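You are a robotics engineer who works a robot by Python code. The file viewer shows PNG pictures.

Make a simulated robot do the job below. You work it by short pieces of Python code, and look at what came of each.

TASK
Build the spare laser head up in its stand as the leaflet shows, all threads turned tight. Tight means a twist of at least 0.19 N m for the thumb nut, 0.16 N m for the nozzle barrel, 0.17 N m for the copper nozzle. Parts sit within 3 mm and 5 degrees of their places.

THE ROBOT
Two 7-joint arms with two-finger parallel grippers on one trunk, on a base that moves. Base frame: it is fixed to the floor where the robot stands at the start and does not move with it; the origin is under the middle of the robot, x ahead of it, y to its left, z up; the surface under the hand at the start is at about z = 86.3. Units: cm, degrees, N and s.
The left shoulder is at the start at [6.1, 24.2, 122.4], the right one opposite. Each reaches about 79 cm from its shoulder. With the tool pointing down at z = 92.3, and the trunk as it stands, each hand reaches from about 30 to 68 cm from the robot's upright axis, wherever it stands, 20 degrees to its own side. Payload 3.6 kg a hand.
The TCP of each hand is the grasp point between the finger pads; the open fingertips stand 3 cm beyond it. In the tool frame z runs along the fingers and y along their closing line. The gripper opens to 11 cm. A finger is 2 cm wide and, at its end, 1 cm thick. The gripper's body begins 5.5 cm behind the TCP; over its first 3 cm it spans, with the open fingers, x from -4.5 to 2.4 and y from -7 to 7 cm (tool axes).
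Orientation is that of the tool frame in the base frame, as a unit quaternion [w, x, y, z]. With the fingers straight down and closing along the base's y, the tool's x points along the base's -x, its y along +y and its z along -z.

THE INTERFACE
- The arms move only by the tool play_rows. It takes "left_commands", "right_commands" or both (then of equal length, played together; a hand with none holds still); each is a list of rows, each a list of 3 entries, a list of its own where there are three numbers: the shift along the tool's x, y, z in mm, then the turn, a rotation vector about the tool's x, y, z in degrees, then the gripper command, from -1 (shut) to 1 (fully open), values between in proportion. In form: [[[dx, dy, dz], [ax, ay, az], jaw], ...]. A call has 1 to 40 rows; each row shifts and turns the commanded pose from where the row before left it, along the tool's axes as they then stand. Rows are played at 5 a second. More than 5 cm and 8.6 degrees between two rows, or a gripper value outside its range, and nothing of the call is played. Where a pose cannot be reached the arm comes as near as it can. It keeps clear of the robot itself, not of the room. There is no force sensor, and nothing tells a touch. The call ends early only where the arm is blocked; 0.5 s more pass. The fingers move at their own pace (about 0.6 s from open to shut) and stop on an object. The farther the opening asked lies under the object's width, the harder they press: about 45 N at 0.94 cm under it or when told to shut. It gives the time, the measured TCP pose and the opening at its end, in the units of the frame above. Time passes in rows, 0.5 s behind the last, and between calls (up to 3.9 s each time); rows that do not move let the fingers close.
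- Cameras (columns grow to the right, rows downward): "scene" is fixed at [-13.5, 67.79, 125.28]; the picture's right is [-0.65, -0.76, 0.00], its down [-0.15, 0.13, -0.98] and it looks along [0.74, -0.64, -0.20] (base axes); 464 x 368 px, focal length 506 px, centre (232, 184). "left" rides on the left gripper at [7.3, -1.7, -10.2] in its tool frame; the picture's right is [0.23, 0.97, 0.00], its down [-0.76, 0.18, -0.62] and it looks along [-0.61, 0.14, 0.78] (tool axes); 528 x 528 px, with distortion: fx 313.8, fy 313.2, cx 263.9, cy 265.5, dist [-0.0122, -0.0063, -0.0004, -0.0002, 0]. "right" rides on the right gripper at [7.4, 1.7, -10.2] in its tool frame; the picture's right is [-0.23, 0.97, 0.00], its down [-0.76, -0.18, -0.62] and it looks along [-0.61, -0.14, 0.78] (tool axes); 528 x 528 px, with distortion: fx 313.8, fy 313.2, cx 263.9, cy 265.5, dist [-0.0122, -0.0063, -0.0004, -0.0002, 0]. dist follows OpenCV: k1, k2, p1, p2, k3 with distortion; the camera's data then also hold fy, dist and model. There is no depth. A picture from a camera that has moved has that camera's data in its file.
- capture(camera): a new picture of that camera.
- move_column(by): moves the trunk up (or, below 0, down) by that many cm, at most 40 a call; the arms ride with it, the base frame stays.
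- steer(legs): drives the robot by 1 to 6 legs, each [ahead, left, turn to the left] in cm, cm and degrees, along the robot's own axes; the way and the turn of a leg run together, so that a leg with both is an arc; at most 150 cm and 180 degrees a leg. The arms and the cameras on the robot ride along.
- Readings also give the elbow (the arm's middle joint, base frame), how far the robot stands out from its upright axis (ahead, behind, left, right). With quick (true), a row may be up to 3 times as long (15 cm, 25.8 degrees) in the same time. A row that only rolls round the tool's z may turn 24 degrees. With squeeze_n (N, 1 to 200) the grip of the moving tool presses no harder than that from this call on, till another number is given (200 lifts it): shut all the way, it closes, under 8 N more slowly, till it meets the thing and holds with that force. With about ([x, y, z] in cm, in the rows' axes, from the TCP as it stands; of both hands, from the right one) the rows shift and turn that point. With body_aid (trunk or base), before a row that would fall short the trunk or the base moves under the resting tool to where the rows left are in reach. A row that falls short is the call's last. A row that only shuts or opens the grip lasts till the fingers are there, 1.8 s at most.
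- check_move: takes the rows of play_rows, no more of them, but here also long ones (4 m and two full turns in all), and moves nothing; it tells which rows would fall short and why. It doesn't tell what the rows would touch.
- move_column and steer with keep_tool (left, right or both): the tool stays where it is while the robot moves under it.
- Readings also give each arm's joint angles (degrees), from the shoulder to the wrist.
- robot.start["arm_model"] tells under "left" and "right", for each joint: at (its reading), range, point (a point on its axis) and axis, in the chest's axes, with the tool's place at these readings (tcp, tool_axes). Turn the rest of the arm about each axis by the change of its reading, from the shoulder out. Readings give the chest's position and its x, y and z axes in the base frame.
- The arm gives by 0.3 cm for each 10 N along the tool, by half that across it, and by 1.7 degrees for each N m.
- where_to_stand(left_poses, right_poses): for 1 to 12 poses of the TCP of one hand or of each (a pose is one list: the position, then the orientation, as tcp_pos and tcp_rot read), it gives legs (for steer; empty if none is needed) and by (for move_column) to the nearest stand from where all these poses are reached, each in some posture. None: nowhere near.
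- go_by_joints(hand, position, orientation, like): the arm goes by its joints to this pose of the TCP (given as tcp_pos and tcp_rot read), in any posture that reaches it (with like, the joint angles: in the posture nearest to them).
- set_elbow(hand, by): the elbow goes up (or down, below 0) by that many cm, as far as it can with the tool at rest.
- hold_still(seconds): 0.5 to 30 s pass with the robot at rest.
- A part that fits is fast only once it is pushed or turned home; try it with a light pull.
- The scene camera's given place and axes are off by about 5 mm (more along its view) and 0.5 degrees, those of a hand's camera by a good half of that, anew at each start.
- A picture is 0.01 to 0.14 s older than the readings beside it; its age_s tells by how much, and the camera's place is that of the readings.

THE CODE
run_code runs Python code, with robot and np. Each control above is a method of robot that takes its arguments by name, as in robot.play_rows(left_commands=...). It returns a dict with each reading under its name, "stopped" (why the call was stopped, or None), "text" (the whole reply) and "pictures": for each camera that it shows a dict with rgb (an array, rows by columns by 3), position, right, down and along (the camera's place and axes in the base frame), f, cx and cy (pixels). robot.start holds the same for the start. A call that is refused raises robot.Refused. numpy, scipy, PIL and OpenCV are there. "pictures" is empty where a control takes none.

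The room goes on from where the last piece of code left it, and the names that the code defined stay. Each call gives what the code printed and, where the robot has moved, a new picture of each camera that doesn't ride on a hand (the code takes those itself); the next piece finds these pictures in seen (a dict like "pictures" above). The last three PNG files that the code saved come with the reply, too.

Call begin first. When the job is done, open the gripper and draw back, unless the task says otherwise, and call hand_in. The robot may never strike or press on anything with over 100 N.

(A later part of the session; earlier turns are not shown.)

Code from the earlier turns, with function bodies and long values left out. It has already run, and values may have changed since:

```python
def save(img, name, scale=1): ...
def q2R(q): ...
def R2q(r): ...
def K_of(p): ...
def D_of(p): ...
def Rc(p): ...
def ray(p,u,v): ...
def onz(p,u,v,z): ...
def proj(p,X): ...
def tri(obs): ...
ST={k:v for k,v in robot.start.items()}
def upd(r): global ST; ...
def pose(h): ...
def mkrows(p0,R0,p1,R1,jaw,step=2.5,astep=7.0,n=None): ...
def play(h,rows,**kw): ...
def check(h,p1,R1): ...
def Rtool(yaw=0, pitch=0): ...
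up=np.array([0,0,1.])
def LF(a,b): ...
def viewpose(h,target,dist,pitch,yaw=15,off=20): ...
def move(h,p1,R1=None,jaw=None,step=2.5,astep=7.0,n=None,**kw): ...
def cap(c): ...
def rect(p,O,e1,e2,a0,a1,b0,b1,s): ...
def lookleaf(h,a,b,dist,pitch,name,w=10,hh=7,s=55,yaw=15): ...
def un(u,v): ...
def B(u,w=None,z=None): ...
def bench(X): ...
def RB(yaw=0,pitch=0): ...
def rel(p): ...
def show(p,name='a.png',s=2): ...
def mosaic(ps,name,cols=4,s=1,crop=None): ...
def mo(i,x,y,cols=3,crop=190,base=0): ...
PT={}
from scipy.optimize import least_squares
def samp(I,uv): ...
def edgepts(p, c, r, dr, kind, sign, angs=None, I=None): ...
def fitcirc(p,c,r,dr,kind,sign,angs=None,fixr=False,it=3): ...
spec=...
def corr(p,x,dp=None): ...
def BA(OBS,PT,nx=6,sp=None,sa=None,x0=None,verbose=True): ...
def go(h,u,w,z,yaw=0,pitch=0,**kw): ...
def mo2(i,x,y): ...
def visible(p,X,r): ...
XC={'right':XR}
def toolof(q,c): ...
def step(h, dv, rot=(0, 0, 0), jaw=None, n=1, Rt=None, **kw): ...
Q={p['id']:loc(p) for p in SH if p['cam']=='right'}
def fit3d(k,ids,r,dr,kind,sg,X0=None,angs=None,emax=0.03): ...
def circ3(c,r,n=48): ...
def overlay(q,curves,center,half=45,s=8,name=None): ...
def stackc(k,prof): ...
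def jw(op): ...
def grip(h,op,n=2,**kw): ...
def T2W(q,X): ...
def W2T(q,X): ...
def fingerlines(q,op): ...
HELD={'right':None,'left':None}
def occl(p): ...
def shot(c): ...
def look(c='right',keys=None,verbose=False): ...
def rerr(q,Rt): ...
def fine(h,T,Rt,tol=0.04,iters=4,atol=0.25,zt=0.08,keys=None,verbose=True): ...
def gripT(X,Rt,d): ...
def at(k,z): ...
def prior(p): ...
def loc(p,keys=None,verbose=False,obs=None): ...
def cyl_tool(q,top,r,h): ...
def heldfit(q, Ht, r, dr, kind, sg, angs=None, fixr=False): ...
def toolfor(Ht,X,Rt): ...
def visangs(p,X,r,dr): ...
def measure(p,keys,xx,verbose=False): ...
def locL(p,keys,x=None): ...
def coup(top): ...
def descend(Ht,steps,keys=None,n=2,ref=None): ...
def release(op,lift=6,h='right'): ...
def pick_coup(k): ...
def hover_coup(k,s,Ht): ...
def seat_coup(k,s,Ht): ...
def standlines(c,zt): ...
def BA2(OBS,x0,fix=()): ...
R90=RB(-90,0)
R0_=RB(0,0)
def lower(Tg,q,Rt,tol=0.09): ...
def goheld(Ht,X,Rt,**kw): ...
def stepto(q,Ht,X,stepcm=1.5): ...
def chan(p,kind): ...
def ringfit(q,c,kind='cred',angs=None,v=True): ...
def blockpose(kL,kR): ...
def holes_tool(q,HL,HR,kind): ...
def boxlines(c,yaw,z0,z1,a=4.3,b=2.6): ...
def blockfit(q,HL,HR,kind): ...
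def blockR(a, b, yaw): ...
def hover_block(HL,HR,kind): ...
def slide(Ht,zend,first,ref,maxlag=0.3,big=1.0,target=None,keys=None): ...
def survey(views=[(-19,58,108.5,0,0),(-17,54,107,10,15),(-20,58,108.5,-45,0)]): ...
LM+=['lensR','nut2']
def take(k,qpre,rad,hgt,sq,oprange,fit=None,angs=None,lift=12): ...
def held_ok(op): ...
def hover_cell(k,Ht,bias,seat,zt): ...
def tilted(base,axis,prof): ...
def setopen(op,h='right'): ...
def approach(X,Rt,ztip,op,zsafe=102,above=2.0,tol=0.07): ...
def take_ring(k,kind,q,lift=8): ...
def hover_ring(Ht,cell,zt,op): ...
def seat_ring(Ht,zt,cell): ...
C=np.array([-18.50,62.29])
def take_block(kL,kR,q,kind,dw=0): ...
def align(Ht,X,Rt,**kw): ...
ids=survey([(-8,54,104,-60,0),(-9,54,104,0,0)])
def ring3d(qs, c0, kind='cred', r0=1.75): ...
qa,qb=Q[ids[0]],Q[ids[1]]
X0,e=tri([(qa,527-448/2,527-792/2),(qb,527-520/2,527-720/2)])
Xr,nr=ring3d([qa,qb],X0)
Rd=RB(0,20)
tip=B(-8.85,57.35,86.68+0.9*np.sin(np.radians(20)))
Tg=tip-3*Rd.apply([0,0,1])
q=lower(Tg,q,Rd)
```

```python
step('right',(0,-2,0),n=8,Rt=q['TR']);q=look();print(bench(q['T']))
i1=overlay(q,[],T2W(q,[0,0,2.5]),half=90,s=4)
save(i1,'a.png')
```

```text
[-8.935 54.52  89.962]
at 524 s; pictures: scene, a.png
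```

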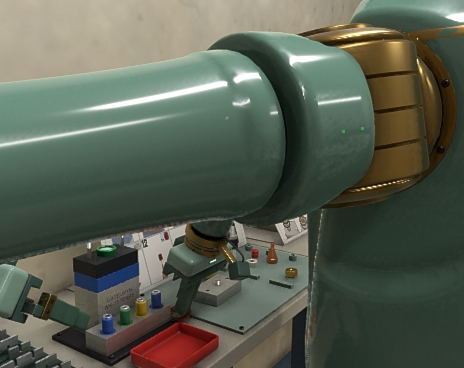

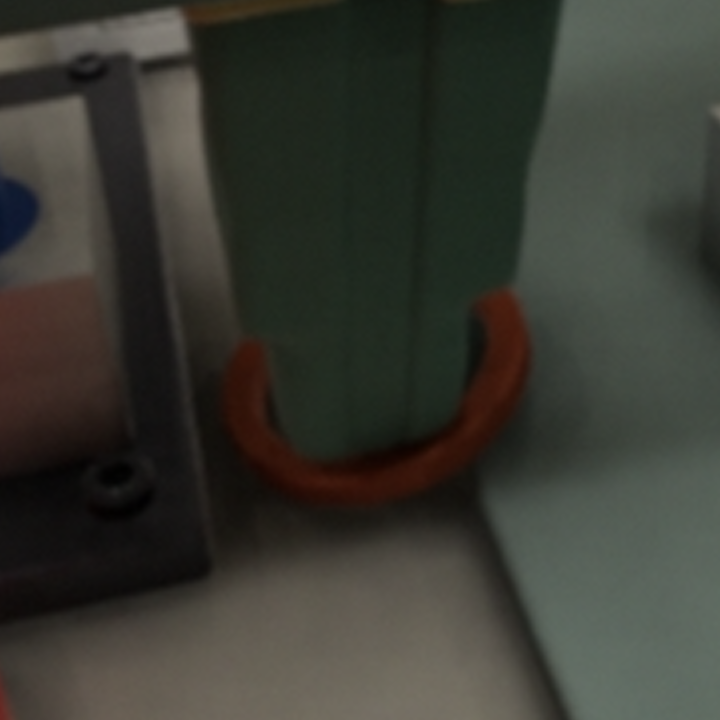

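```python
step('right',(0.08,-3,-0.05),n=10,Rt=q['TR']);q=look();print(bench(q['T']));i1=overlay(q,[],T2W(q,[0,0,2.5]),half=90,s=3)
step('right',(0.0,-3,0),n=10,Rt=q['TR']);q=look();print(bench(q['T']));i2=overlay(q,[],T2W(q,[0,0,2.5]),half=90,s=3)
step('right',(0,0.4,0),n=2,Rt=q['TR']);step('right',(0,0,1),n=3,Rt=q['TR']);step('right',(0,0,6),n=3,Rt=q['TR'])
setopen(11)
ids=survey([(-8,48,99,0,5),(-7,49,100,-80,0)])
qa,qb=Q[ids[0]],Q[ids[1]];print(qa['used'],qb['used'])
Xr,nr=ring3d([qa,qb],B(-8.8,49.8,86.82))
save(np.hstack([i1,i2,overlay(qa,[circ3(Xr,1.75)],Xr,half=54,s=5)]),'a.png')
```

```text
[-8.87  51.588 90.02 ]
[-8.86  48.717 90.007]
['scrFL', 'greyL', 'white', 't3', 'h3'] ['scrFL', 'greyL', 'greyR', 't3', 'scrBL']
ring [-8.477 50.27  86.867] tilt [-15.642  -1.588] res 0.0055668745009993525
at 536 s; pictures: scene, a.png
```

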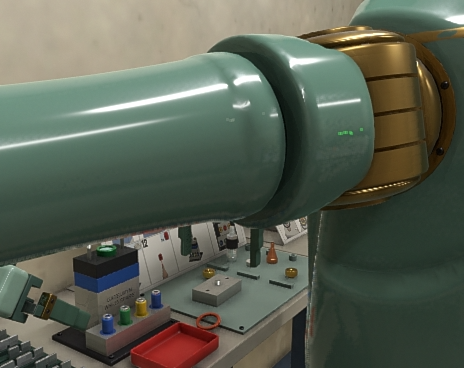

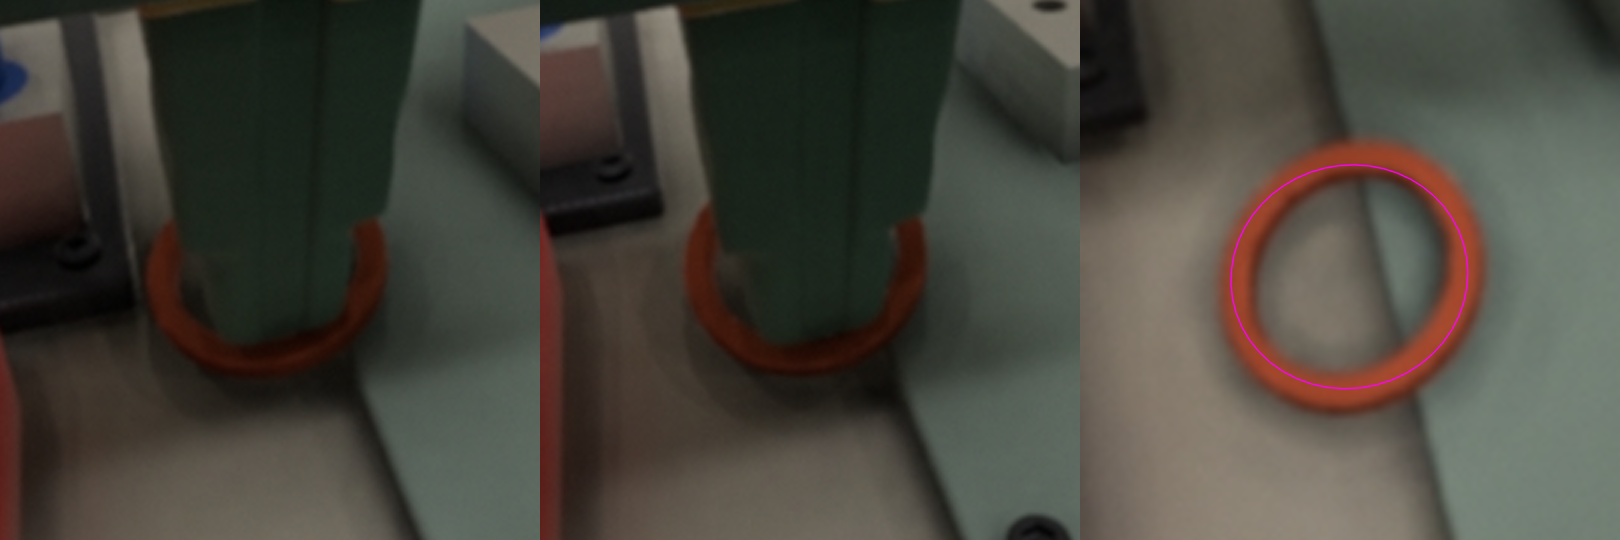

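```python
b=bench(Xr)
Tg,q=approach(B(-8.92,b[1],0),R90,86.36,4.9,zsafe=98,above=1.6)
q=lower(Tg,q,R90);print(q['used'],bench(q['T']))
step('right',(0,0,-0.15),Rt=q['TR']);q=look();print(bench(q['T']),bench(q['tcp']))
def tcirc(c,n2,r):
    n=B(n2[0],n2[1],1);return tilted(c,n,[(r,0)])
overlay(q,fingerlines(q,4.9)+tcirc(Xr,nr,1.75),T2W(q,[0,0,2.5]),half=80,s=6,name='a.png');
```

```text
fine n 1 res 0.01 err [ 0.19  -0.001  0.025] ang [ 0.201 -0.133 -0.206]
 fine n 1 res 0.0 err [-0.034 -0.004 -0.052] ang [ 0.156 -0.152 -0.228]
 fine n 1 res 0.01 err [-0.113 -0.063 -0.216] ang [ 0.088 -0.141 -0.258]
 fine n 1 res 0.01 err [-0.108 -0.05  -0.249] ang [-0.009  0.04  -0.204]
 fine n 1 res 0.01 err [-0.109 -0.07  -0.215] ang [ 0.015  0.251 -0.162]
['t3'] [-8.811 50.339 89.575]
[-8.843 50.317 89.589] [-8.772 50.294 89.53 ]
at 542 s; pictures: scene, a.png
```

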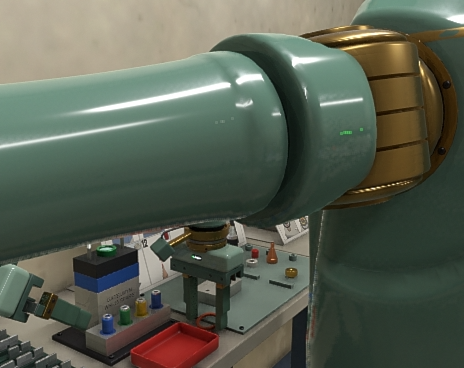

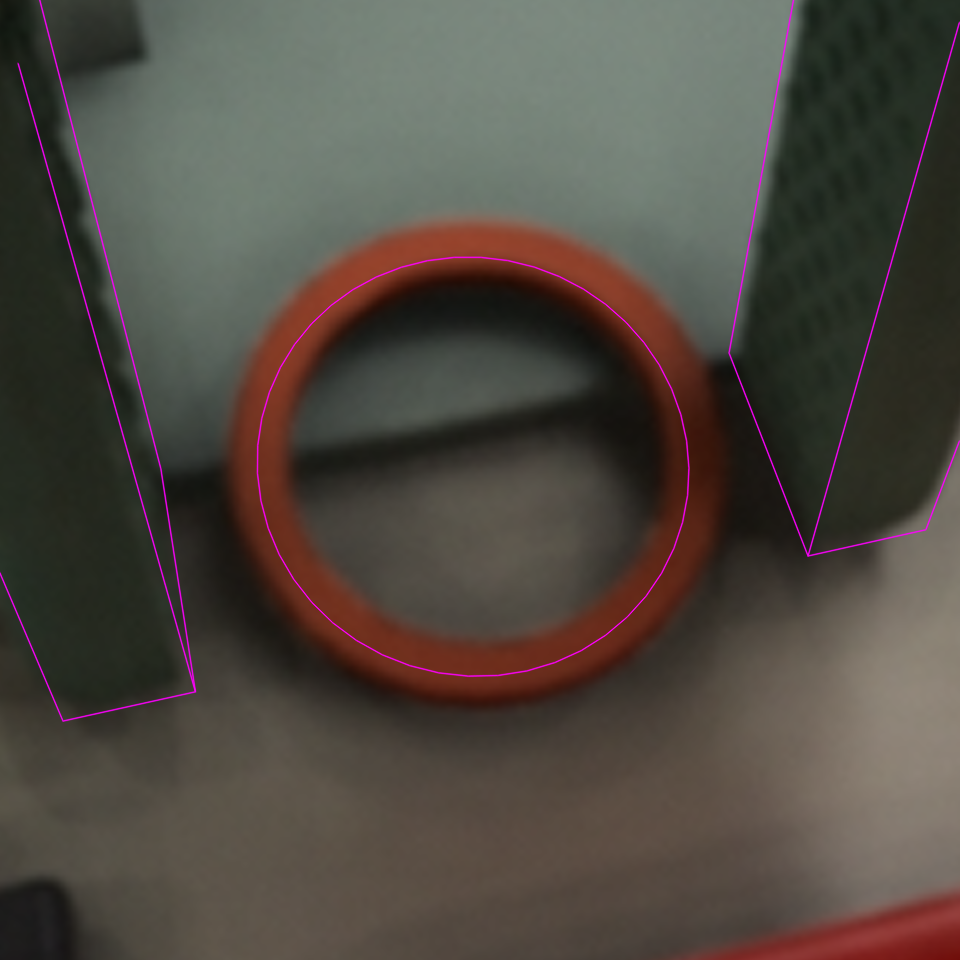

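```python
step('right',(0.15,0.05,1.2),n=3,Rt=q['TR']);q=look();print(bench(q['T']))
Tg=B(-9.03,b[1],89.34)
q=fine('right',Tg+0.6*up,R90,tol=0.05,atol=0.6,zt=0.15,iters=3)
q,zc=slide(np.zeros(3),89.15,[0.3,0.2,0.15],R90,maxlag=0.12,big=0.1)
overlay(q,fingerlines(q,4.9)+tcirc(Xr,nr,1.75),T2W(q,[0,0,2.5]),half=80,s=6,name='a.png');
```

```text
[-8.898 50.274 89.922]
 fine n 1 res 0.01 err [-0.132 -0.004  0.018] ang [-0.014  0.14  -0.136]
 fine n 1 res 0.01 err [ 0.004  0.006 -0.036] ang [ 0.053  0.111 -0.194]
 cmd 89.68 pos [-8.994 50.267 89.663] lag -0.01 n 1 ang [ 0.101  0.151 -0.174]
 cmd 89.48 pos [-9.025 50.253 89.506] lag 0.03 n 1 ang [ 0.014  0.128 -0.155]
 cmd 89.33 pos [-8.982 50.237 89.334] lag 0.01 n 1 ang [ 0.078  0.107 -0.156]
 cmd 89.23 pos [-8.987 50.277 89.285] lag 0.06 n 1 ang [ 0.064  0.122 -0.164]
 cmd 89.15 pos [-9.004 50.281 89.111] lag -0.04 n 0 ang [ 0.081  0.134 -0.177]
at 547 s; pictures: scene, a.png
```

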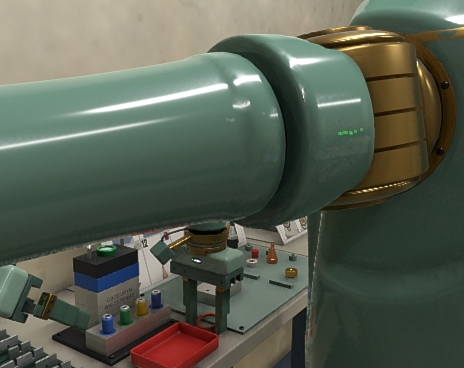

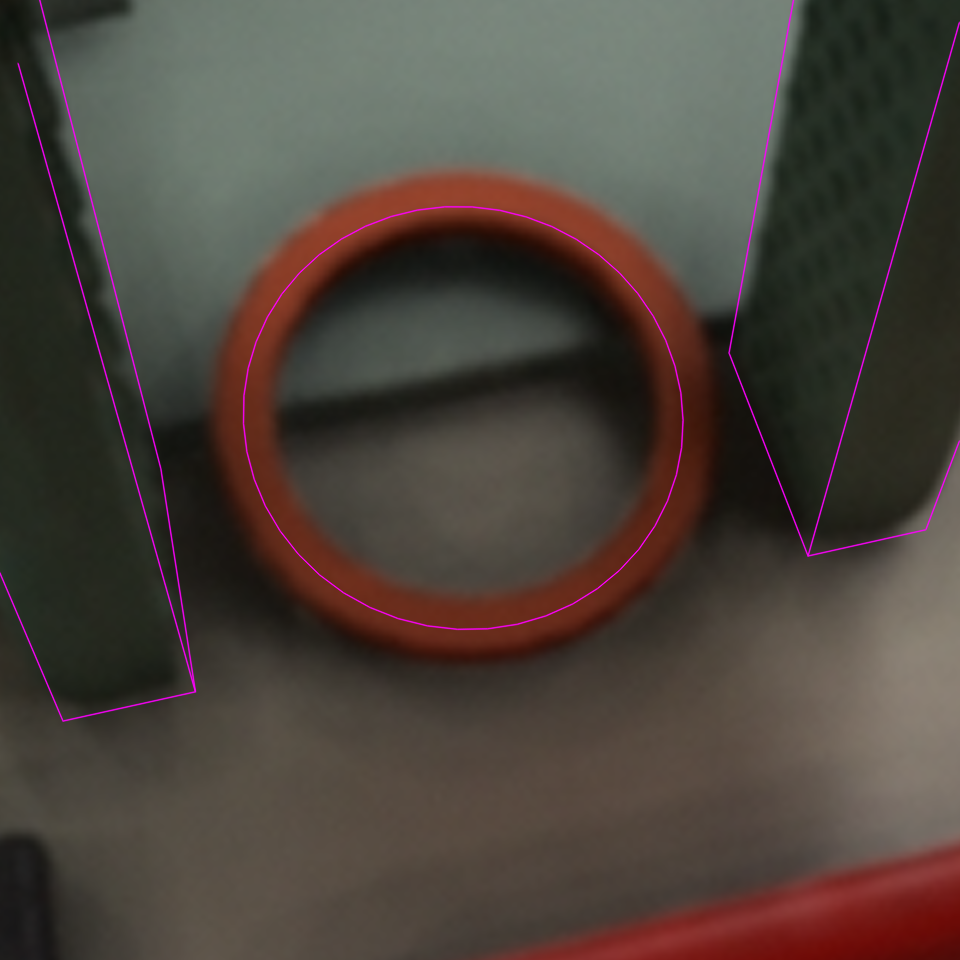

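```python
op=grip('right',0,n=3,squeeze_n=12);print(op)
q=look();ring3d([q],Xr)
step('right',(0,0,1.2),n=4,Rt=q['TR']);upd(robot.hold_still(seconds=1));print(ST['right_opening'])
q=look();Xh,nh=ring3d([q],Xr+1.2*up);Ht=W2T(q,Xh);print(Ht)
overlay(q,fingerlines(q,op)+tcirc(Xh,nh,1.75),T2W(q,[0,0,2.5]),half=80,s=6,name='a.png');
```

```text
3.88
ring [-8.453 50.328 87.01 ] tilt [-15.718  -1.961] res 0.0094217228825072
3.88
ring [-8.53  50.273 88.283] tilt [-17.096  -2.623] res 0.004713187164230748
[-0.542  0.022  2.045]
at 551 s; pictures: scene, a.png
```

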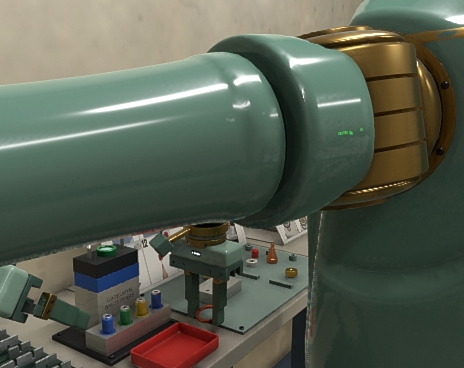

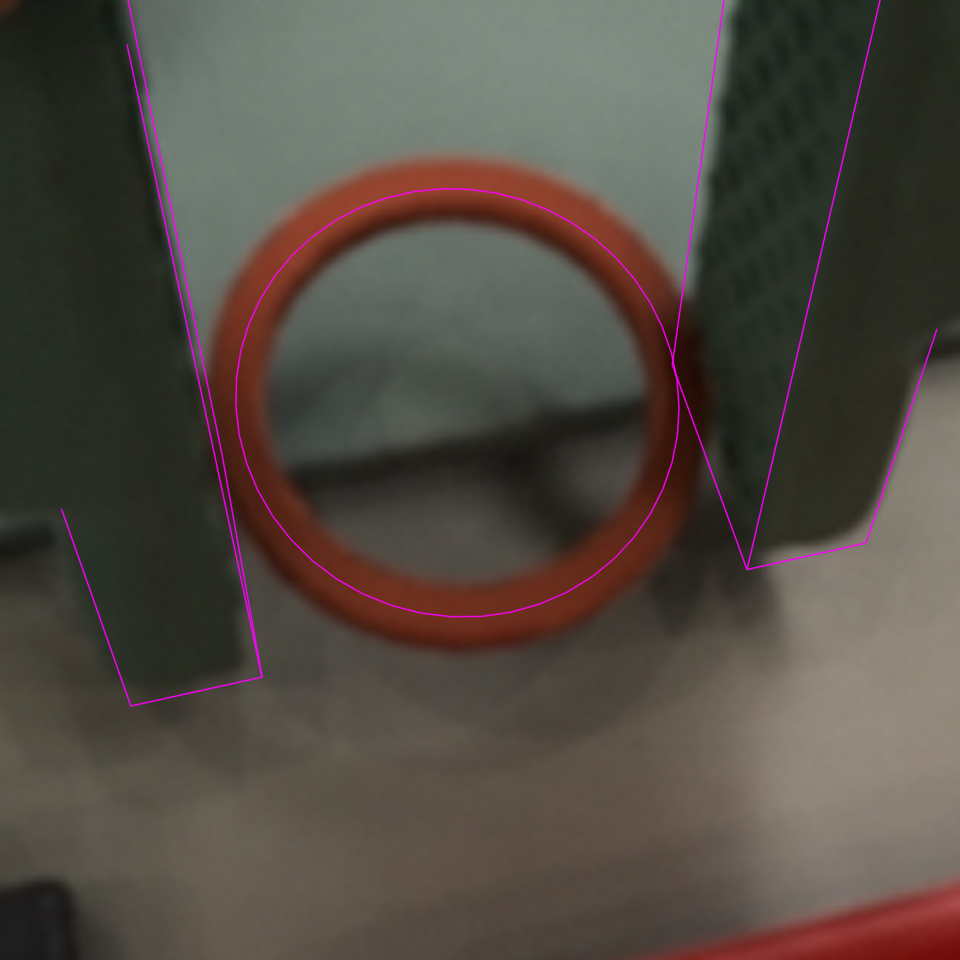

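```python
Ht=np.array([-0.54,0.02,2.1])
Rp=RB(-25,-16);Xa=at('ringA',87.94)
goheld(Ht,B(-7,49,91),R90,step=1.0);held_ok(op)
goheld(Ht,B(8,49.5,91),RB(-40,-8),step=1.0,astep=4);held_ok(op)
print(check('right',toolfor(Ht,Xa+2*up,Rp),Rp))
goheld(Ht,Xa+2*up,Rp,step=1.0,astep=4);held_ok(op)
q=look(verbose=True);Xh,nh=ring3d([q],T2W(q,Ht));print(W2T(q,Xh),ST['right_joint angles'])
def barlines(c,z=87.72): 
    c=bench(c);return [np.array([B(c[0]+a*0.45,c[1]+b*2.5,z) for a,b in[(-1,-1),(1,-1),(1,1),(-1,1),(-1,-1)]])]
overlay(q,tcirc(Xh,nh,1.75)+[(barlines(Xa)[0],(0,255,255))],T2W(q,[0,0,3.5]),half=90,s=5,name='a.png');
```

```text
every row is in reach
395 n 4 res 0.23 T [11.635 54.581 92.04 ] read [11.619 54.645 92.03 ] d [-0.02   0.058 -0.059 -0.008  0.047  0.067] ['greyR', 'nut1', 'nut2', 'h1']
ring [11.549 54.456 89.877] tilt [3.203 1.119] res 0.00592362159899984
[-0.455  0.031  2.12 ] [101.7, 48.4, -119.7, 99.4, -97.7, 81.8, -134.8]
at 557 s; pictures: scene, a.png
```

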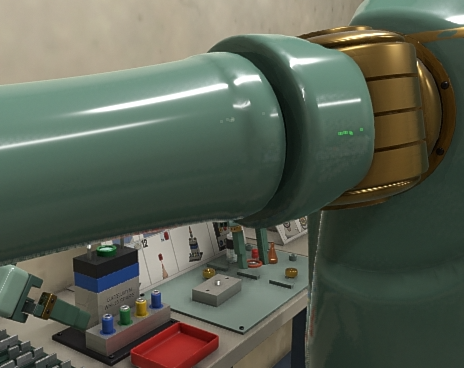

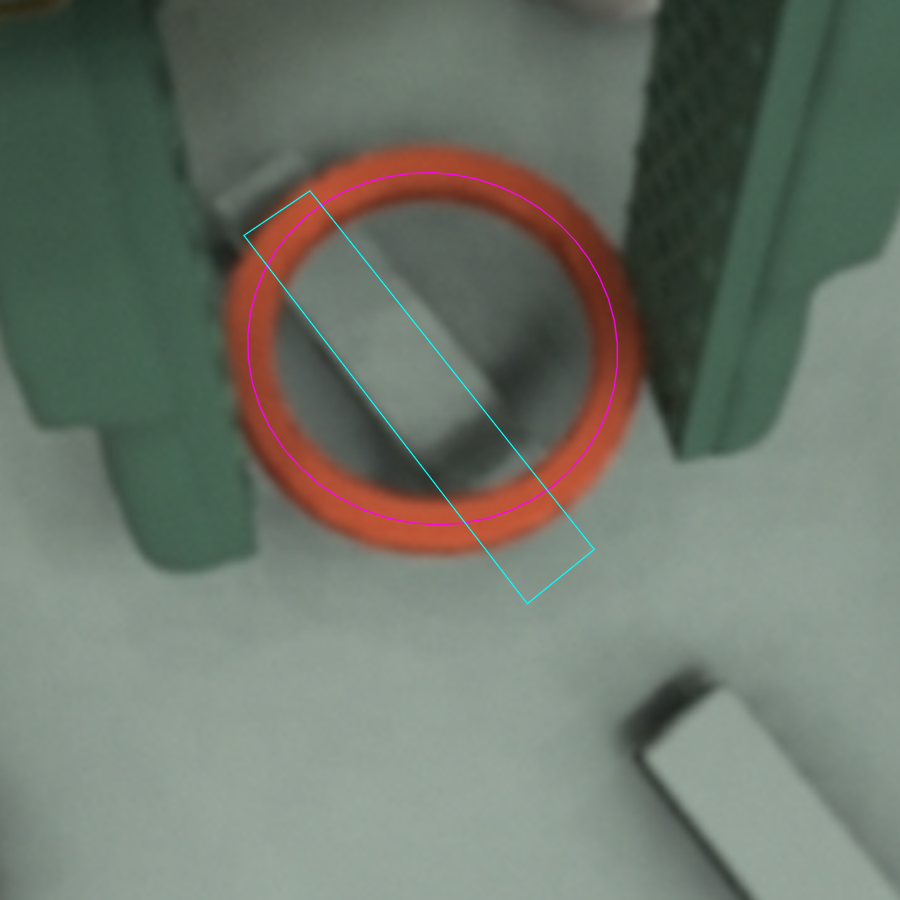

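```python
cs=[bench(onz(Q[218],527-u/2,527-v/2,87.7)) for u,v in[(327,765),(355,747),(415,868),(386,887)]];print(np.array(cs));cb=np.mean(cs,0)
Xa=B(cb[0],cb[1],87.94);Ht=W2T(q,Xh)
q=align(Ht,Xa+0.8*up,Rp,tol=0.08,atol=0.8,zt=0.15,iters=3) if stepto(q,Ht,Xa+0.8*up) else q
q,zc=slide(Ht,87.8,[0.4,0.2,0.15],Rp,maxlag=0.1,big=0.1)
i1=overlay(q,tcirc(T2W(q,Ht),(0,0),1.75),T2W(q,[0,0,2.5]),half=80,s=4)
rows=[[[0,0,0],[0,0,0],jw(o)] for o in(4.3,4.3,4.9,4.9)];play('right',rows,squeeze_n=200);HELD['right']=None
q=look();i2=overlay(q,[],T2W(q,[0,0,2.5]),half=80,s=4)
Xh,nh=ring3d([q],Xa)
save(np.hstack([i1,i2]),'a.png')
```

```text
[[11.167 57.531 87.7  ]
 [12.257 57.577 87.7  ]
 [12.257 52.909 87.7  ]
 [11.24  52.931 87.7  ]]
 align n 4 res 0.3 err [-0.004  0.004 -0.054] ang [-0.192  0.037  0.028]
 cmd 88.39 pos [11.656 55.261 88.407] lag 0.02 n 4 ang [-0.213  0.077 -0.029]
 cmd 88.19 pos [11.713 55.261 88.143] lag -0.05 n 4 ang [-0.243  0.045 -0.051]
 cmd 88.04 pos [11.707 55.292 88.015] lag -0.03 n 4 ang [-0.197  0.041 -0.018]
 cmd 87.94 pos [11.673 55.236 88.01 ] lag 0.07 n 4 ang [-0.199  0.113 -0.001]
 cmd 87.84 pos [11.667 55.231 87.985] lag 0.14 n 4 ang [-0.205  0.124 -0.049]
HANGS
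ring [11.667 55.262 87.92 ] tilt [-0.232  1.104] res 0.0034761514133268
at 563 s; pictures: scene, a.png
```

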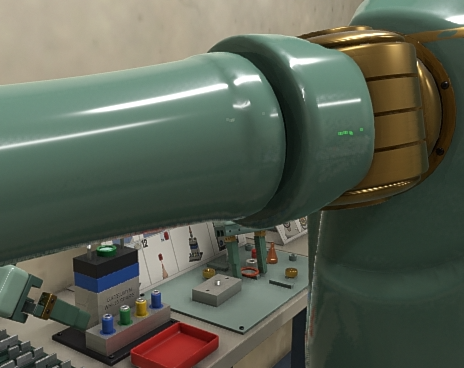

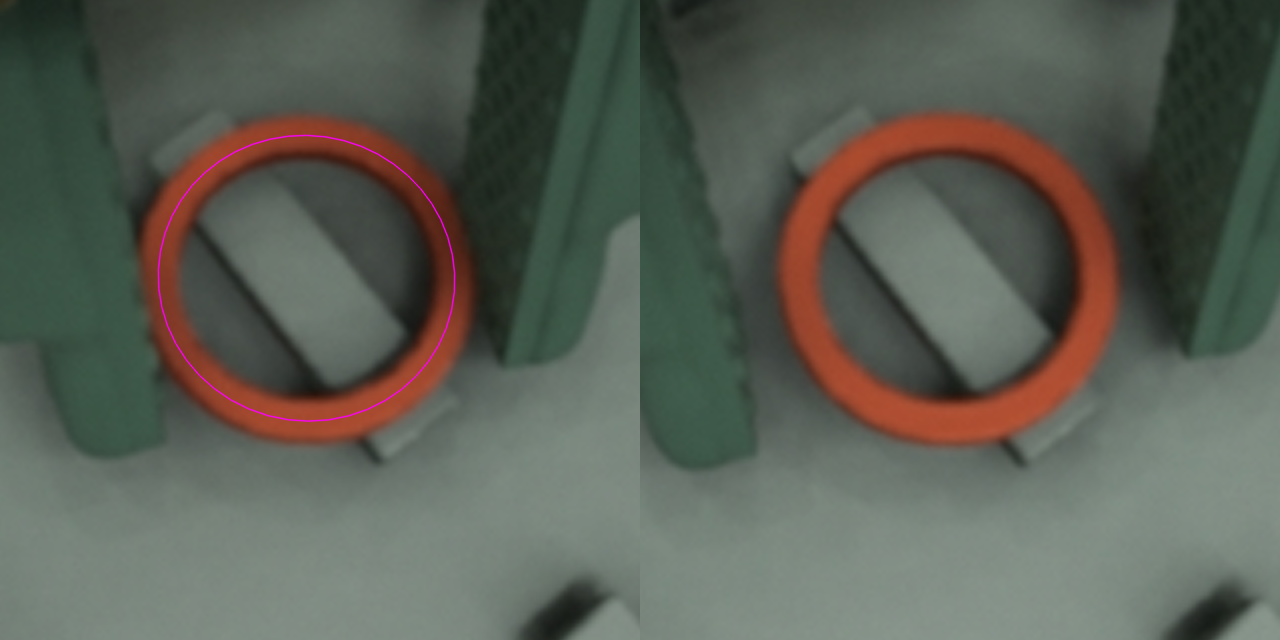

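```python
step('right',(0,0,3),n=3,Rt=q['TR'])
PT['ringB']=B(*bench(Xh)[:2],87.935);LM.append('ringB')
Tg,q=approach(PT['ringB'],R0_,87.2,4.9,zsafe=95,above=1.8)
q=lower(Tg,q,R0_);print(q['used'])
LM.remove('ringB');Hp=W2T(q,PT['ringB'])
op=grip('right',0,n=3,squeeze_n=12);print(op,Hp);HELD['right']=cyl_tool(q,PT['ringB']+0.2*up,2.05,0.5)
step('right',(0,0,0.8),n=3,Rt=q['TR']);upd(robot.hold_still(seconds=1));held_ok(op)
step('right',(0,0,3),n=4,Rt=q['TR']);held_ok(op)
q=look();Xh,nh=ring3d([q],T2W(q,Hp));H3=W2T(q,Xh);print(H3)
cam=W2T(q,q['position']);Ht=cam+(H3-cam)*(Hp[2]-cam[2])/(H3[2]-cam[2]);print(Ht)
overlay(q,[circ3(T2W(q,Ht),1.745)],T2W(q,[0,0,2.5]),half=80,s=5,name='b.png')
def hover_ring(Ht,cell,zt,op):
    c=bench(PT[cell])[:2]
    goheld(Ht,B(-3,60,94),RB(-30,0),step=1.0,astep=4);held_ok(op)
    goheld(Ht,B(-4,60,103.5),R90,step=1.0,astep=5);held_ok(op)
    goheld(Ht,B(*c,104),R90,step=1.0);held_ok(op)
    q=align(Ht,B(*c,104),R90,tol=0.12,iters=2,zt=0.3,atol=0.4)
    stepto(q,Ht,B(*c,zt+3));q=look(verbose=True)
    HELD['right']=None
    if cell not in LM: LM.append(cell)
    stepto(q,Ht,B(*c,zt+1.45));q=align(Ht,B(*c,zt+1.45),R90,atol=0.5,tol=0.04,iters=5);print(q['used']);held_ok(op)
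    i1=overlay(q,[circ3(T2W(q,Ht),1.745),(circ3(B(*c,zt+0.92),1.47),(0,255,255))],T2W(q,[0,0,3]),half=65,s=6)
    i2=overlay(corr(shot('left'),XC['left']),[],B(*c,zt+1),half=39,s=10)
    save(np.hstack([i1,i2]),'a.png');return q
q=hover_ring(Ht,'cellG',98.7,op)
```

```text
fine n 4 res 0.56 err [ 0.067  0.048 -0.137] ang [-0.212 -0.125  0.271]
 fine n 4 res 0.59 err [ 0.04  -0.003  0.013] ang [-0.155 -0.11   0.239]
 fine n 3 res 0.71 err [ 0.007 -0.01   0.01 ] ang [-0.206 -0.247  0.193]
['greyR', 'nut2', 'ringB']
3.86 [0.    0.001 2.255]
ring [11.615 55.101 91.742] tilt [1.072 0.678] res 0.009132175484503957
[0.123 0.031 2.195]
[0.089 0.023 2.255]
 align n 5 res 0.18 err [ 0.095  0.142 -0.109] ang [ 0.119 -0.444  0.024]
 align n 3 res 0.2 err [ 0.042 -0.045 -0.062] ang [-0.112  0.301 -0.161]
410 n 3 res 0.13 T [-18.418  62.264 103.991] read [-18.381  62.342 103.97 ] d [-0.184 -0.019  0.051 -0.04   0.001 -0.086] ['t0', 't1', 't2']
 align n 4 res 0.2 err [-0.021 -0.007  0.067] ang [-0.142  0.377 -0.001]
['t0', 't1', 't2', 'cellG']
at 584 s; pictures: scene, b.png, a.png
```

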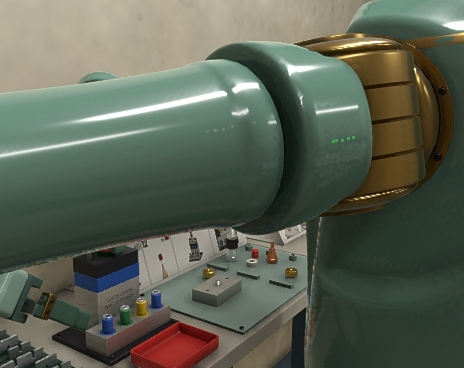

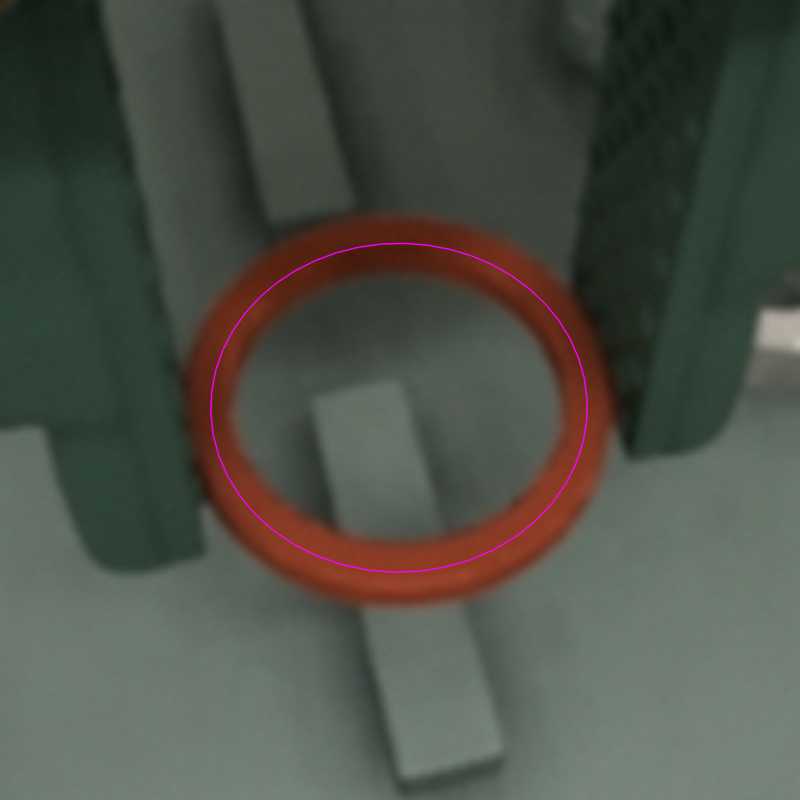

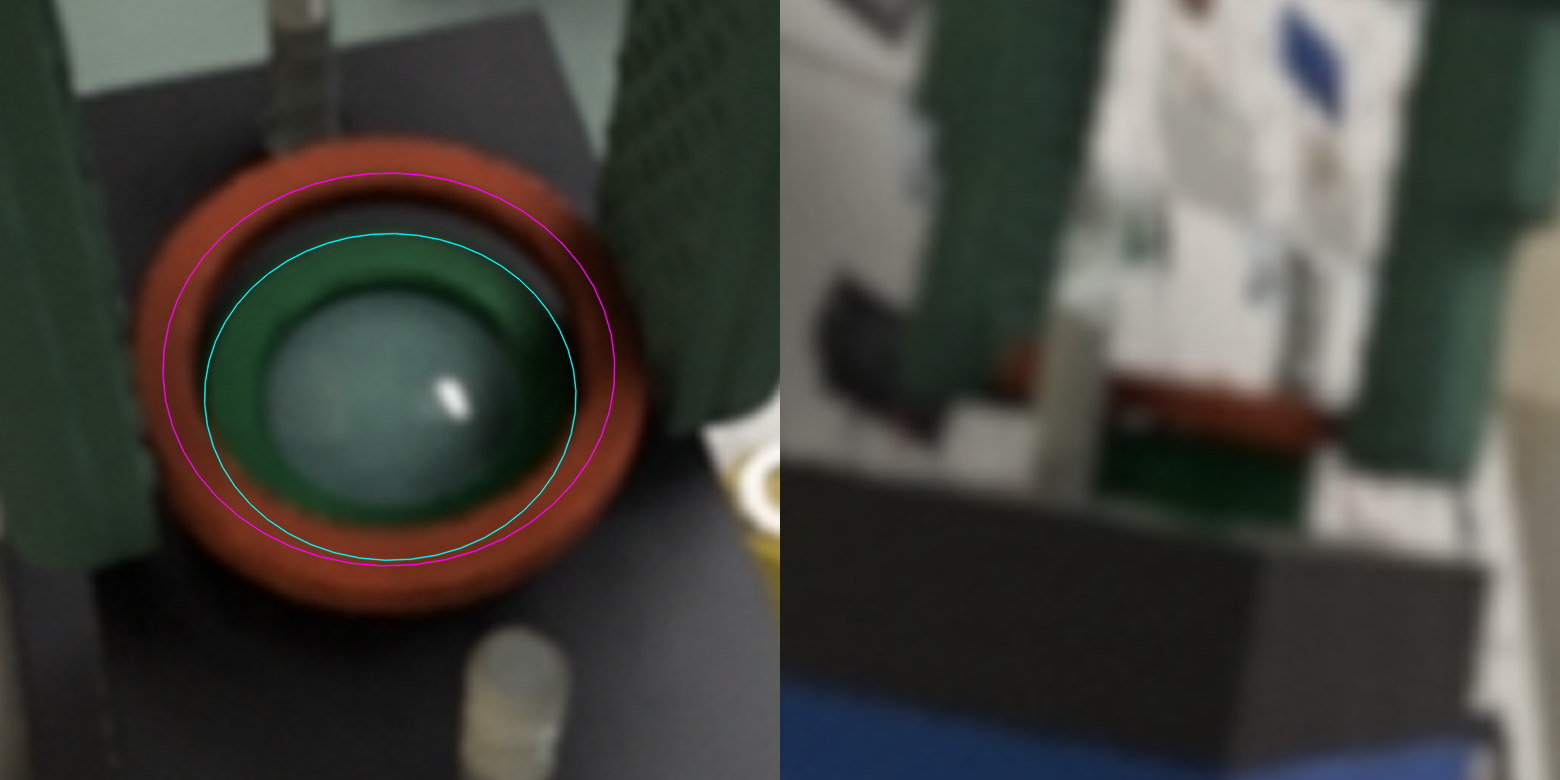

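```python
q,zc=slide(Ht,99.25,[0.25,0.2,0.15],R90,maxlag=0.14,big=0.12)
i0=overlay(q,[circ3(T2W(q,Ht),1.745)],T2W(q,[0,0,3]),half=62,s=4)
z=T2W(q,Ht)[2];assert z<99.6,z
step('right',(0,0,0.1),Rt=q['TR'])
release(4.7,lift=8);setopen(11)
ids=survey([(-20,59,109.5,-45,0),(-17,55,108.5,5,15)])
fit3d('cellG',ids,*spec['cellG'])
ims=[i0]+[overlay(Q[i],[],B(*C,99.2),half=62,s=4) for i in ids]+[overlay(corr(shot('left'),XC['left']),[],B(*C,99.2),half=31,s=8)]
save(np.vstack([np.hstack(ims[:2]),np.hstack(ims[2:])]),'a.png')
```

```text
cmd 99.83 pos [-18.575  62.305  99.766] lag -0.06 n 4 ang [-0.037  0.265  0.016]
 cmd 99.63 pos [-18.538  62.267  99.585] lag -0.04 n 4 ang [-0.052  0.281 -0.003]
 cmd 99.48 pos [-18.524  62.275  99.412] lag -0.07 n 3 ang [-0.056  0.303 -0.002]
 cmd 99.36 pos [-18.521  62.33   99.347] lag -0.01 n 3 ang [-0.07   0.354 -0.101]
 cmd 99.25 pos [-18.541  62.341  99.34 ] lag 0.09 n 3 ang [ 0.01   0.295 -0.107]
opening 4.66
cellG [-18.511  62.346  99.411] r 0.959 n 2 err 0.012
at 596 s; pictures: scene, a.png
```

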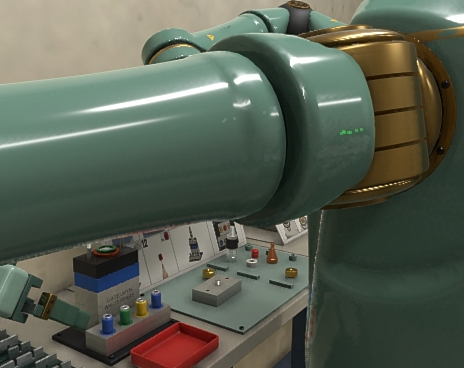

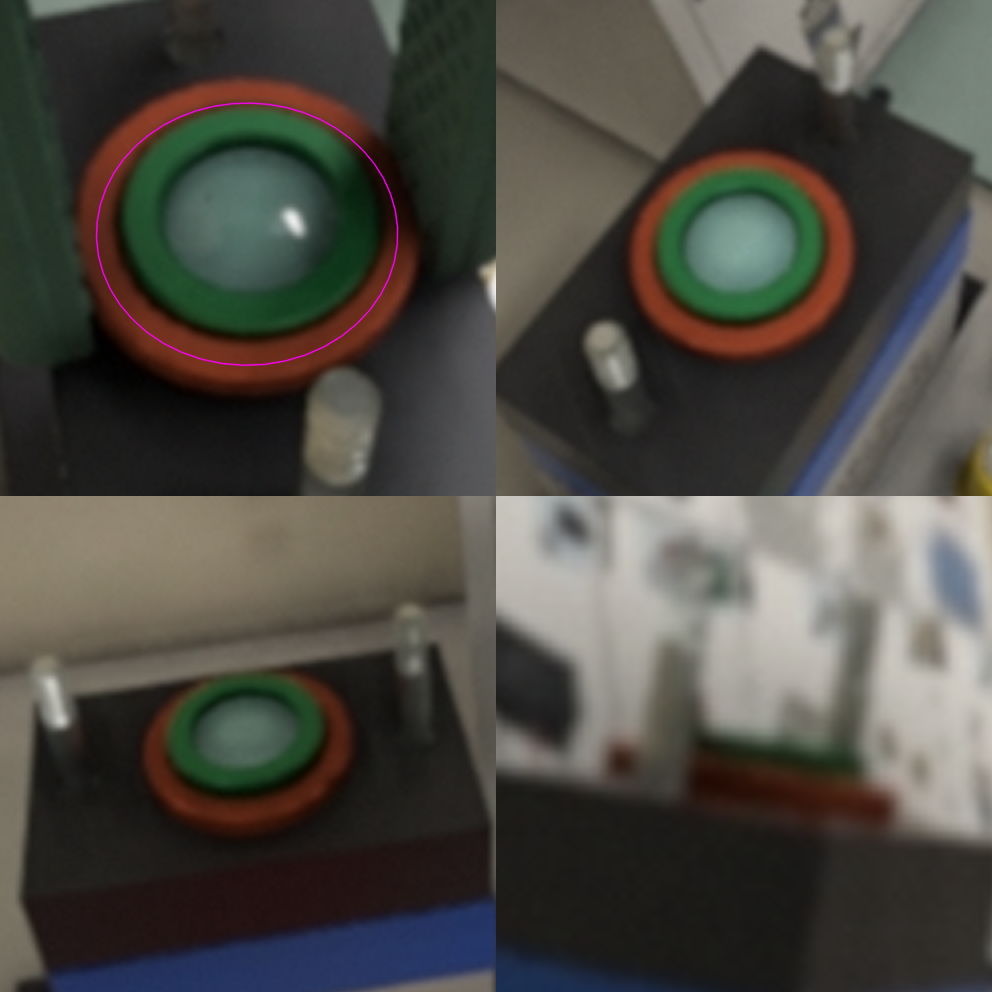

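```python
C=np.array([-18.52,62.305]);SY=0.33;LM.remove('cellG')
cB,yB=blockpose('greyL','greyR');print(bench(cB),yB)
Rb=RB(yB,0)
go('right',-3,53,107,0,0)
Tg,q=approach(cB,Rb,87.4,9.8,zsafe=100,above=2.4)
q=lower(Tg,q,Rb);print(q['used'],ST['right_joint angles'])
overlay(q,fingerlines(q,9.8)+boxlines(bench(cB),yB,86.72,88.92),T2W(q,[0,0,2]),half=150,s=3,name='b.png');qgrey=q
HL,HR=take_block('greyL','greyR',q,'lum',dw=0)
def hover_block(HL,HR,kind):
    Hc=(HL+HR)/2;Rk=blockR(HL,HR,SY)
    goheld(Hc,B(C[0],C[1]-2,107.5),Rk);goheld(Hc,B(*C,106.5),Rk)
    q=look(verbose=True);HL,HR=blockfit(q,HL,HR,kind);Hc=(HL+HR)/2;Rk=blockR(HL,HR,SY)
    q=align(Hc,B(*C,106.5),Rk,tol=0.1,atol=0.25,zt=0.3,iters=4)
    stepto(q,Hc,B(*C,104.35));q=align(Hc,B(*C,104.35),Rk,tol=0.03,atol=0.35,iters=6);print(q['used'])
    print('holes at',bench(T2W(q,HL)),bench(T2W(q,HR)))
    return q,HL,HR,Hc,Rk
q,HL,HR,Hc,Rk=hover_block(HL,HR,'lum')
overlay(q,[circ3(T2W(q,HL),0.35),circ3(T2W(q,HR),0.35)],T2W(q,Hc),half=150,s=3,name='a.png');
```

```text
[ 0.802 55.104 88.92 ] 3.4209183427352787
 fine n 4 res 0.29 err [ 0.051 -0.06  -0.175] ang [-0.084 -0.028  0.311]
 fine n 4 res 0.35 err [-0.022  0.036  0.003] ang [-0.091  0.001  0.314]
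 fine n 2 res 0.06 err [-0.111  0.093  0.078] ang [-0.129 -0.004  0.308]
 fine n 2 res 0.05 err [ 0.01  -0.055 -0.004] ang [-0.091  0.038  0.283]
['greyL', 'greyR'] [99.5, 32.5, -118.7, 106.7, -116.6, 74.7, -129.7]
[0.04  3.295 1.478] [ 0.072 -3.303  1.491]
  holes [0.035 3.295 1.49 ] [ 0.071 -3.301  1.49 ] r 0.35
grip 8.54
  holes [0.03  3.323 1.546] [ 0.06  -3.273  1.546] r 0.348
  holes [0.03  3.322 1.543] [ 0.06  -3.274  1.543] r 0.349
428 n 5 res 0.1 T [-18.388  62.405 108.021] read [-18.404  62.41  108.01 ] d [-0.025 -0.066 -0.024 -0.061  0.004 -0.019] ['nut1', 't0', 't1', 't2', 't3']
  holes [0.03  3.321 1.542] [ 0.061 -3.274  1.542] r 0.346
 align n 5 res 0.23 err [-0.105 -0.054  0.026] ang [ 0.135 -0.104  0.014]
 align n 5 res 0.3 err [ 0.01   0.006 -0.042] ang [ 0.129  0.013 -0.011]
 align n 4 res 0.35 err [0.039 0.074 0.1  ] ang [ 0.121 -0.055 -0.035]
 align n 4 res 0.21 err [-0.02  -0.056 -0.014] ang [ 0.156  0.018 -0.024]
 align n 3 res 0.12 err [-0.03  -0.052 -0.027] ang [ 0.148  0.03  -0.027]
 align n 4 res 0.18 err [ 0.02   0.011 -0.004] ang [ 0.105  0.02  -0.033]
['t0', 't1', 't2', 't3']
holes at [-21.838  62.277 104.36 ] [-15.242  62.311 104.348]
at 614 s; pictures: scene, b.png, a.png
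```

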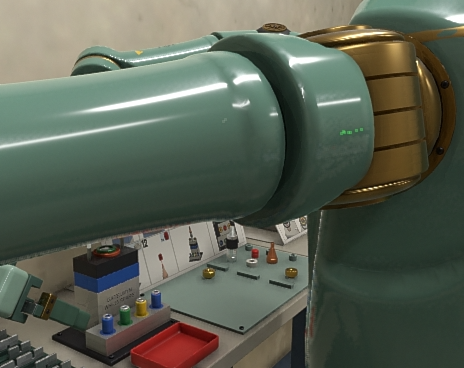

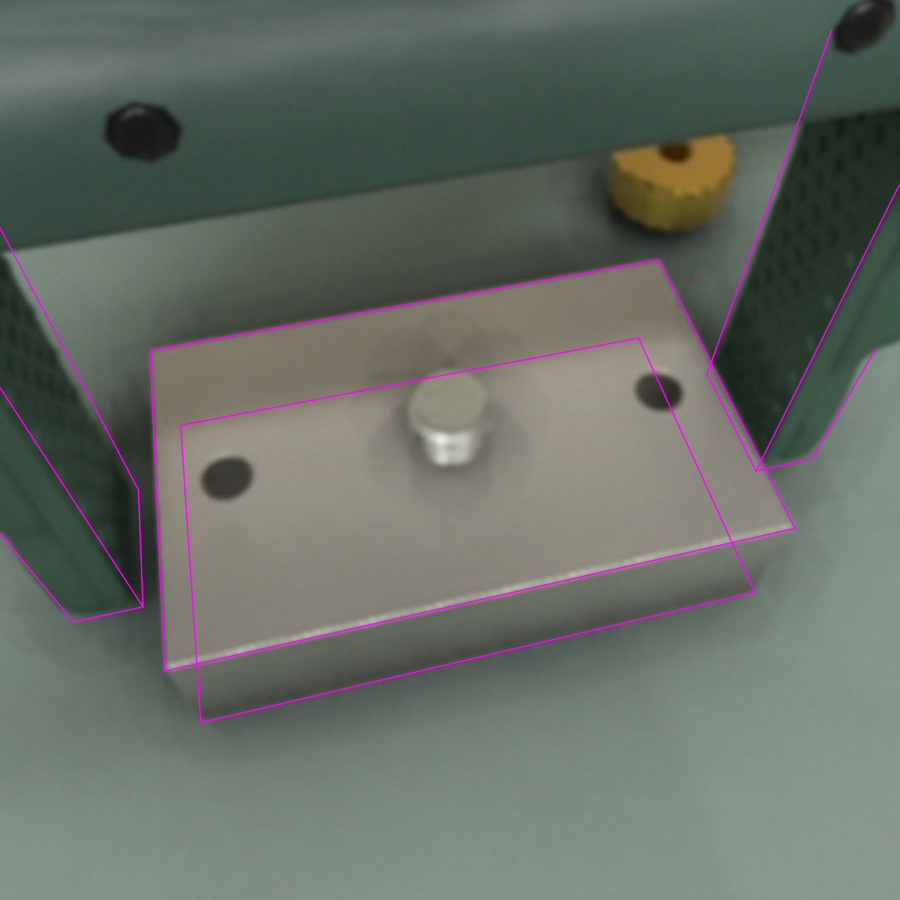

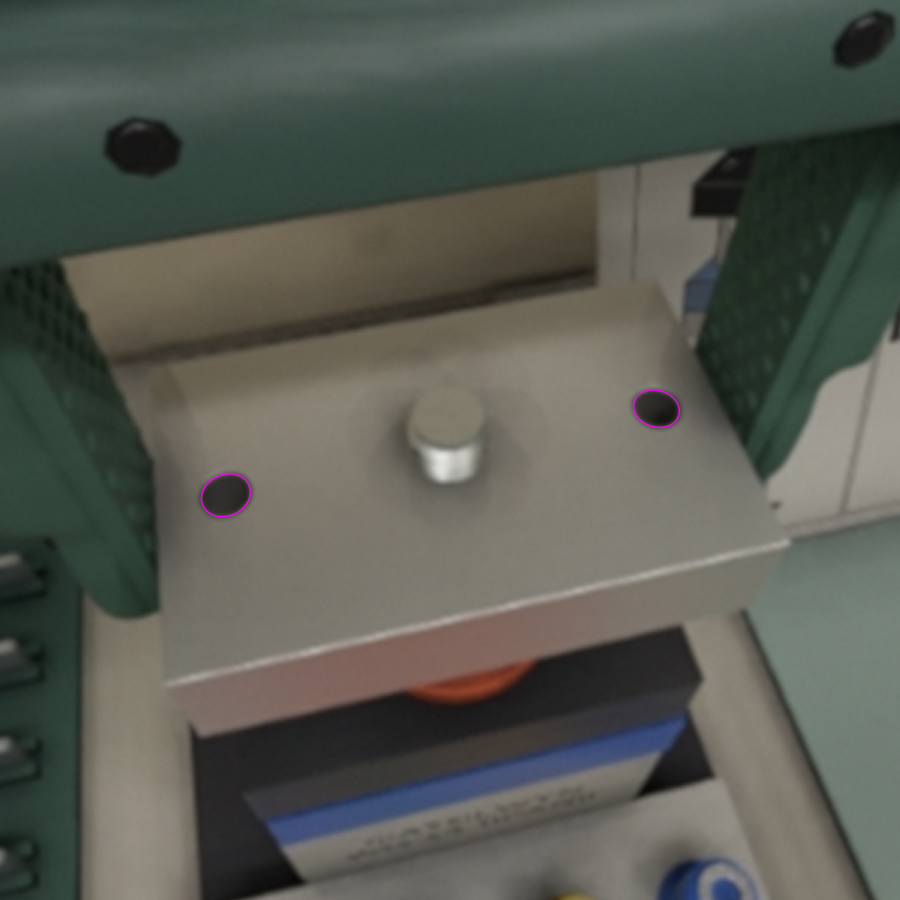

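```python
q,zc=slide(Hc,100.5,[0.3,0.3,0.4,0.35,0.2,0.15,0.15,0.3,0.4,0.4,0.3],Rk,maxlag=0.25,big=0.2)
overlay(q,[],T2W(q,Hc),half=150,s=3,name='a.png');overlay(corr(shot('left'),XC['left']),[],B(*C,98),half=60,s=7,name='b.png');
```

```text
cmd 104.05 pos [-18.518  62.252 104.049] lag -0.0 n 4 ang [ 0.102  0.024 -0.061]
 cmd 103.75 pos [-18.554  62.239 103.746] lag -0.01 n 4 ang [ 0.114  0.036 -0.007]
 cmd 103.35 pos [-18.545  62.307 103.363] lag 0.01 n 4 ang [ 0.16  -0.006 -0.036]
 cmd 103.0 pos [-18.508  62.269 103.096] lag 0.1 n 4 ang [ 0.067  0.022 -0.031]
 cmd 102.8 pos [-18.53   62.29  102.873] lag 0.07 n 4 ang [ 0.055  0.025 -0.05 ]
 cmd 102.65 pos [-18.51   62.228 102.764] lag 0.11 n 4 ang [ 0.134  0.021 -0.001]
 cmd 102.5 pos [-18.483  62.251 102.569] lag 0.07 n 4 ang [ 0.111  0.057 -0.006]
 cmd 102.2 pos [-18.492  62.345 102.24 ] lag 0.04 n 4 ang [ 0.044  0.013 -0.087]
 cmd 101.8 pos [-18.488  62.283 101.871] lag 0.07 n 4 ang [ 0.141 -0.009 -0.006]
 cmd 101.4 pos [-18.55   62.261 101.434] lag 0.03 n 4 ang [ 0.115 -0.006 -0.038]
 cmd 101.1 pos [-18.535  62.319 101.146] lag 0.04 n 4 ang [ 0.12   0.028 -0.011]
 cmd 100.9 pos [-18.484  62.267 101.017] lag 0.12 n 4 ang [ 0.118  0.009 -0.023]
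 cmd 100.7 pos [-18.49   62.278 100.946] lag 0.25 n 4 ang [ 0.018 -0.004 -0.004]
 cmd 100.5 pos [-18.503  62.276 100.931] lag 0.43 n 4 ang [-0.038 -0.076 -0.001]
HANGS
at 623 s; pictures: scene, a.png, b.png
```

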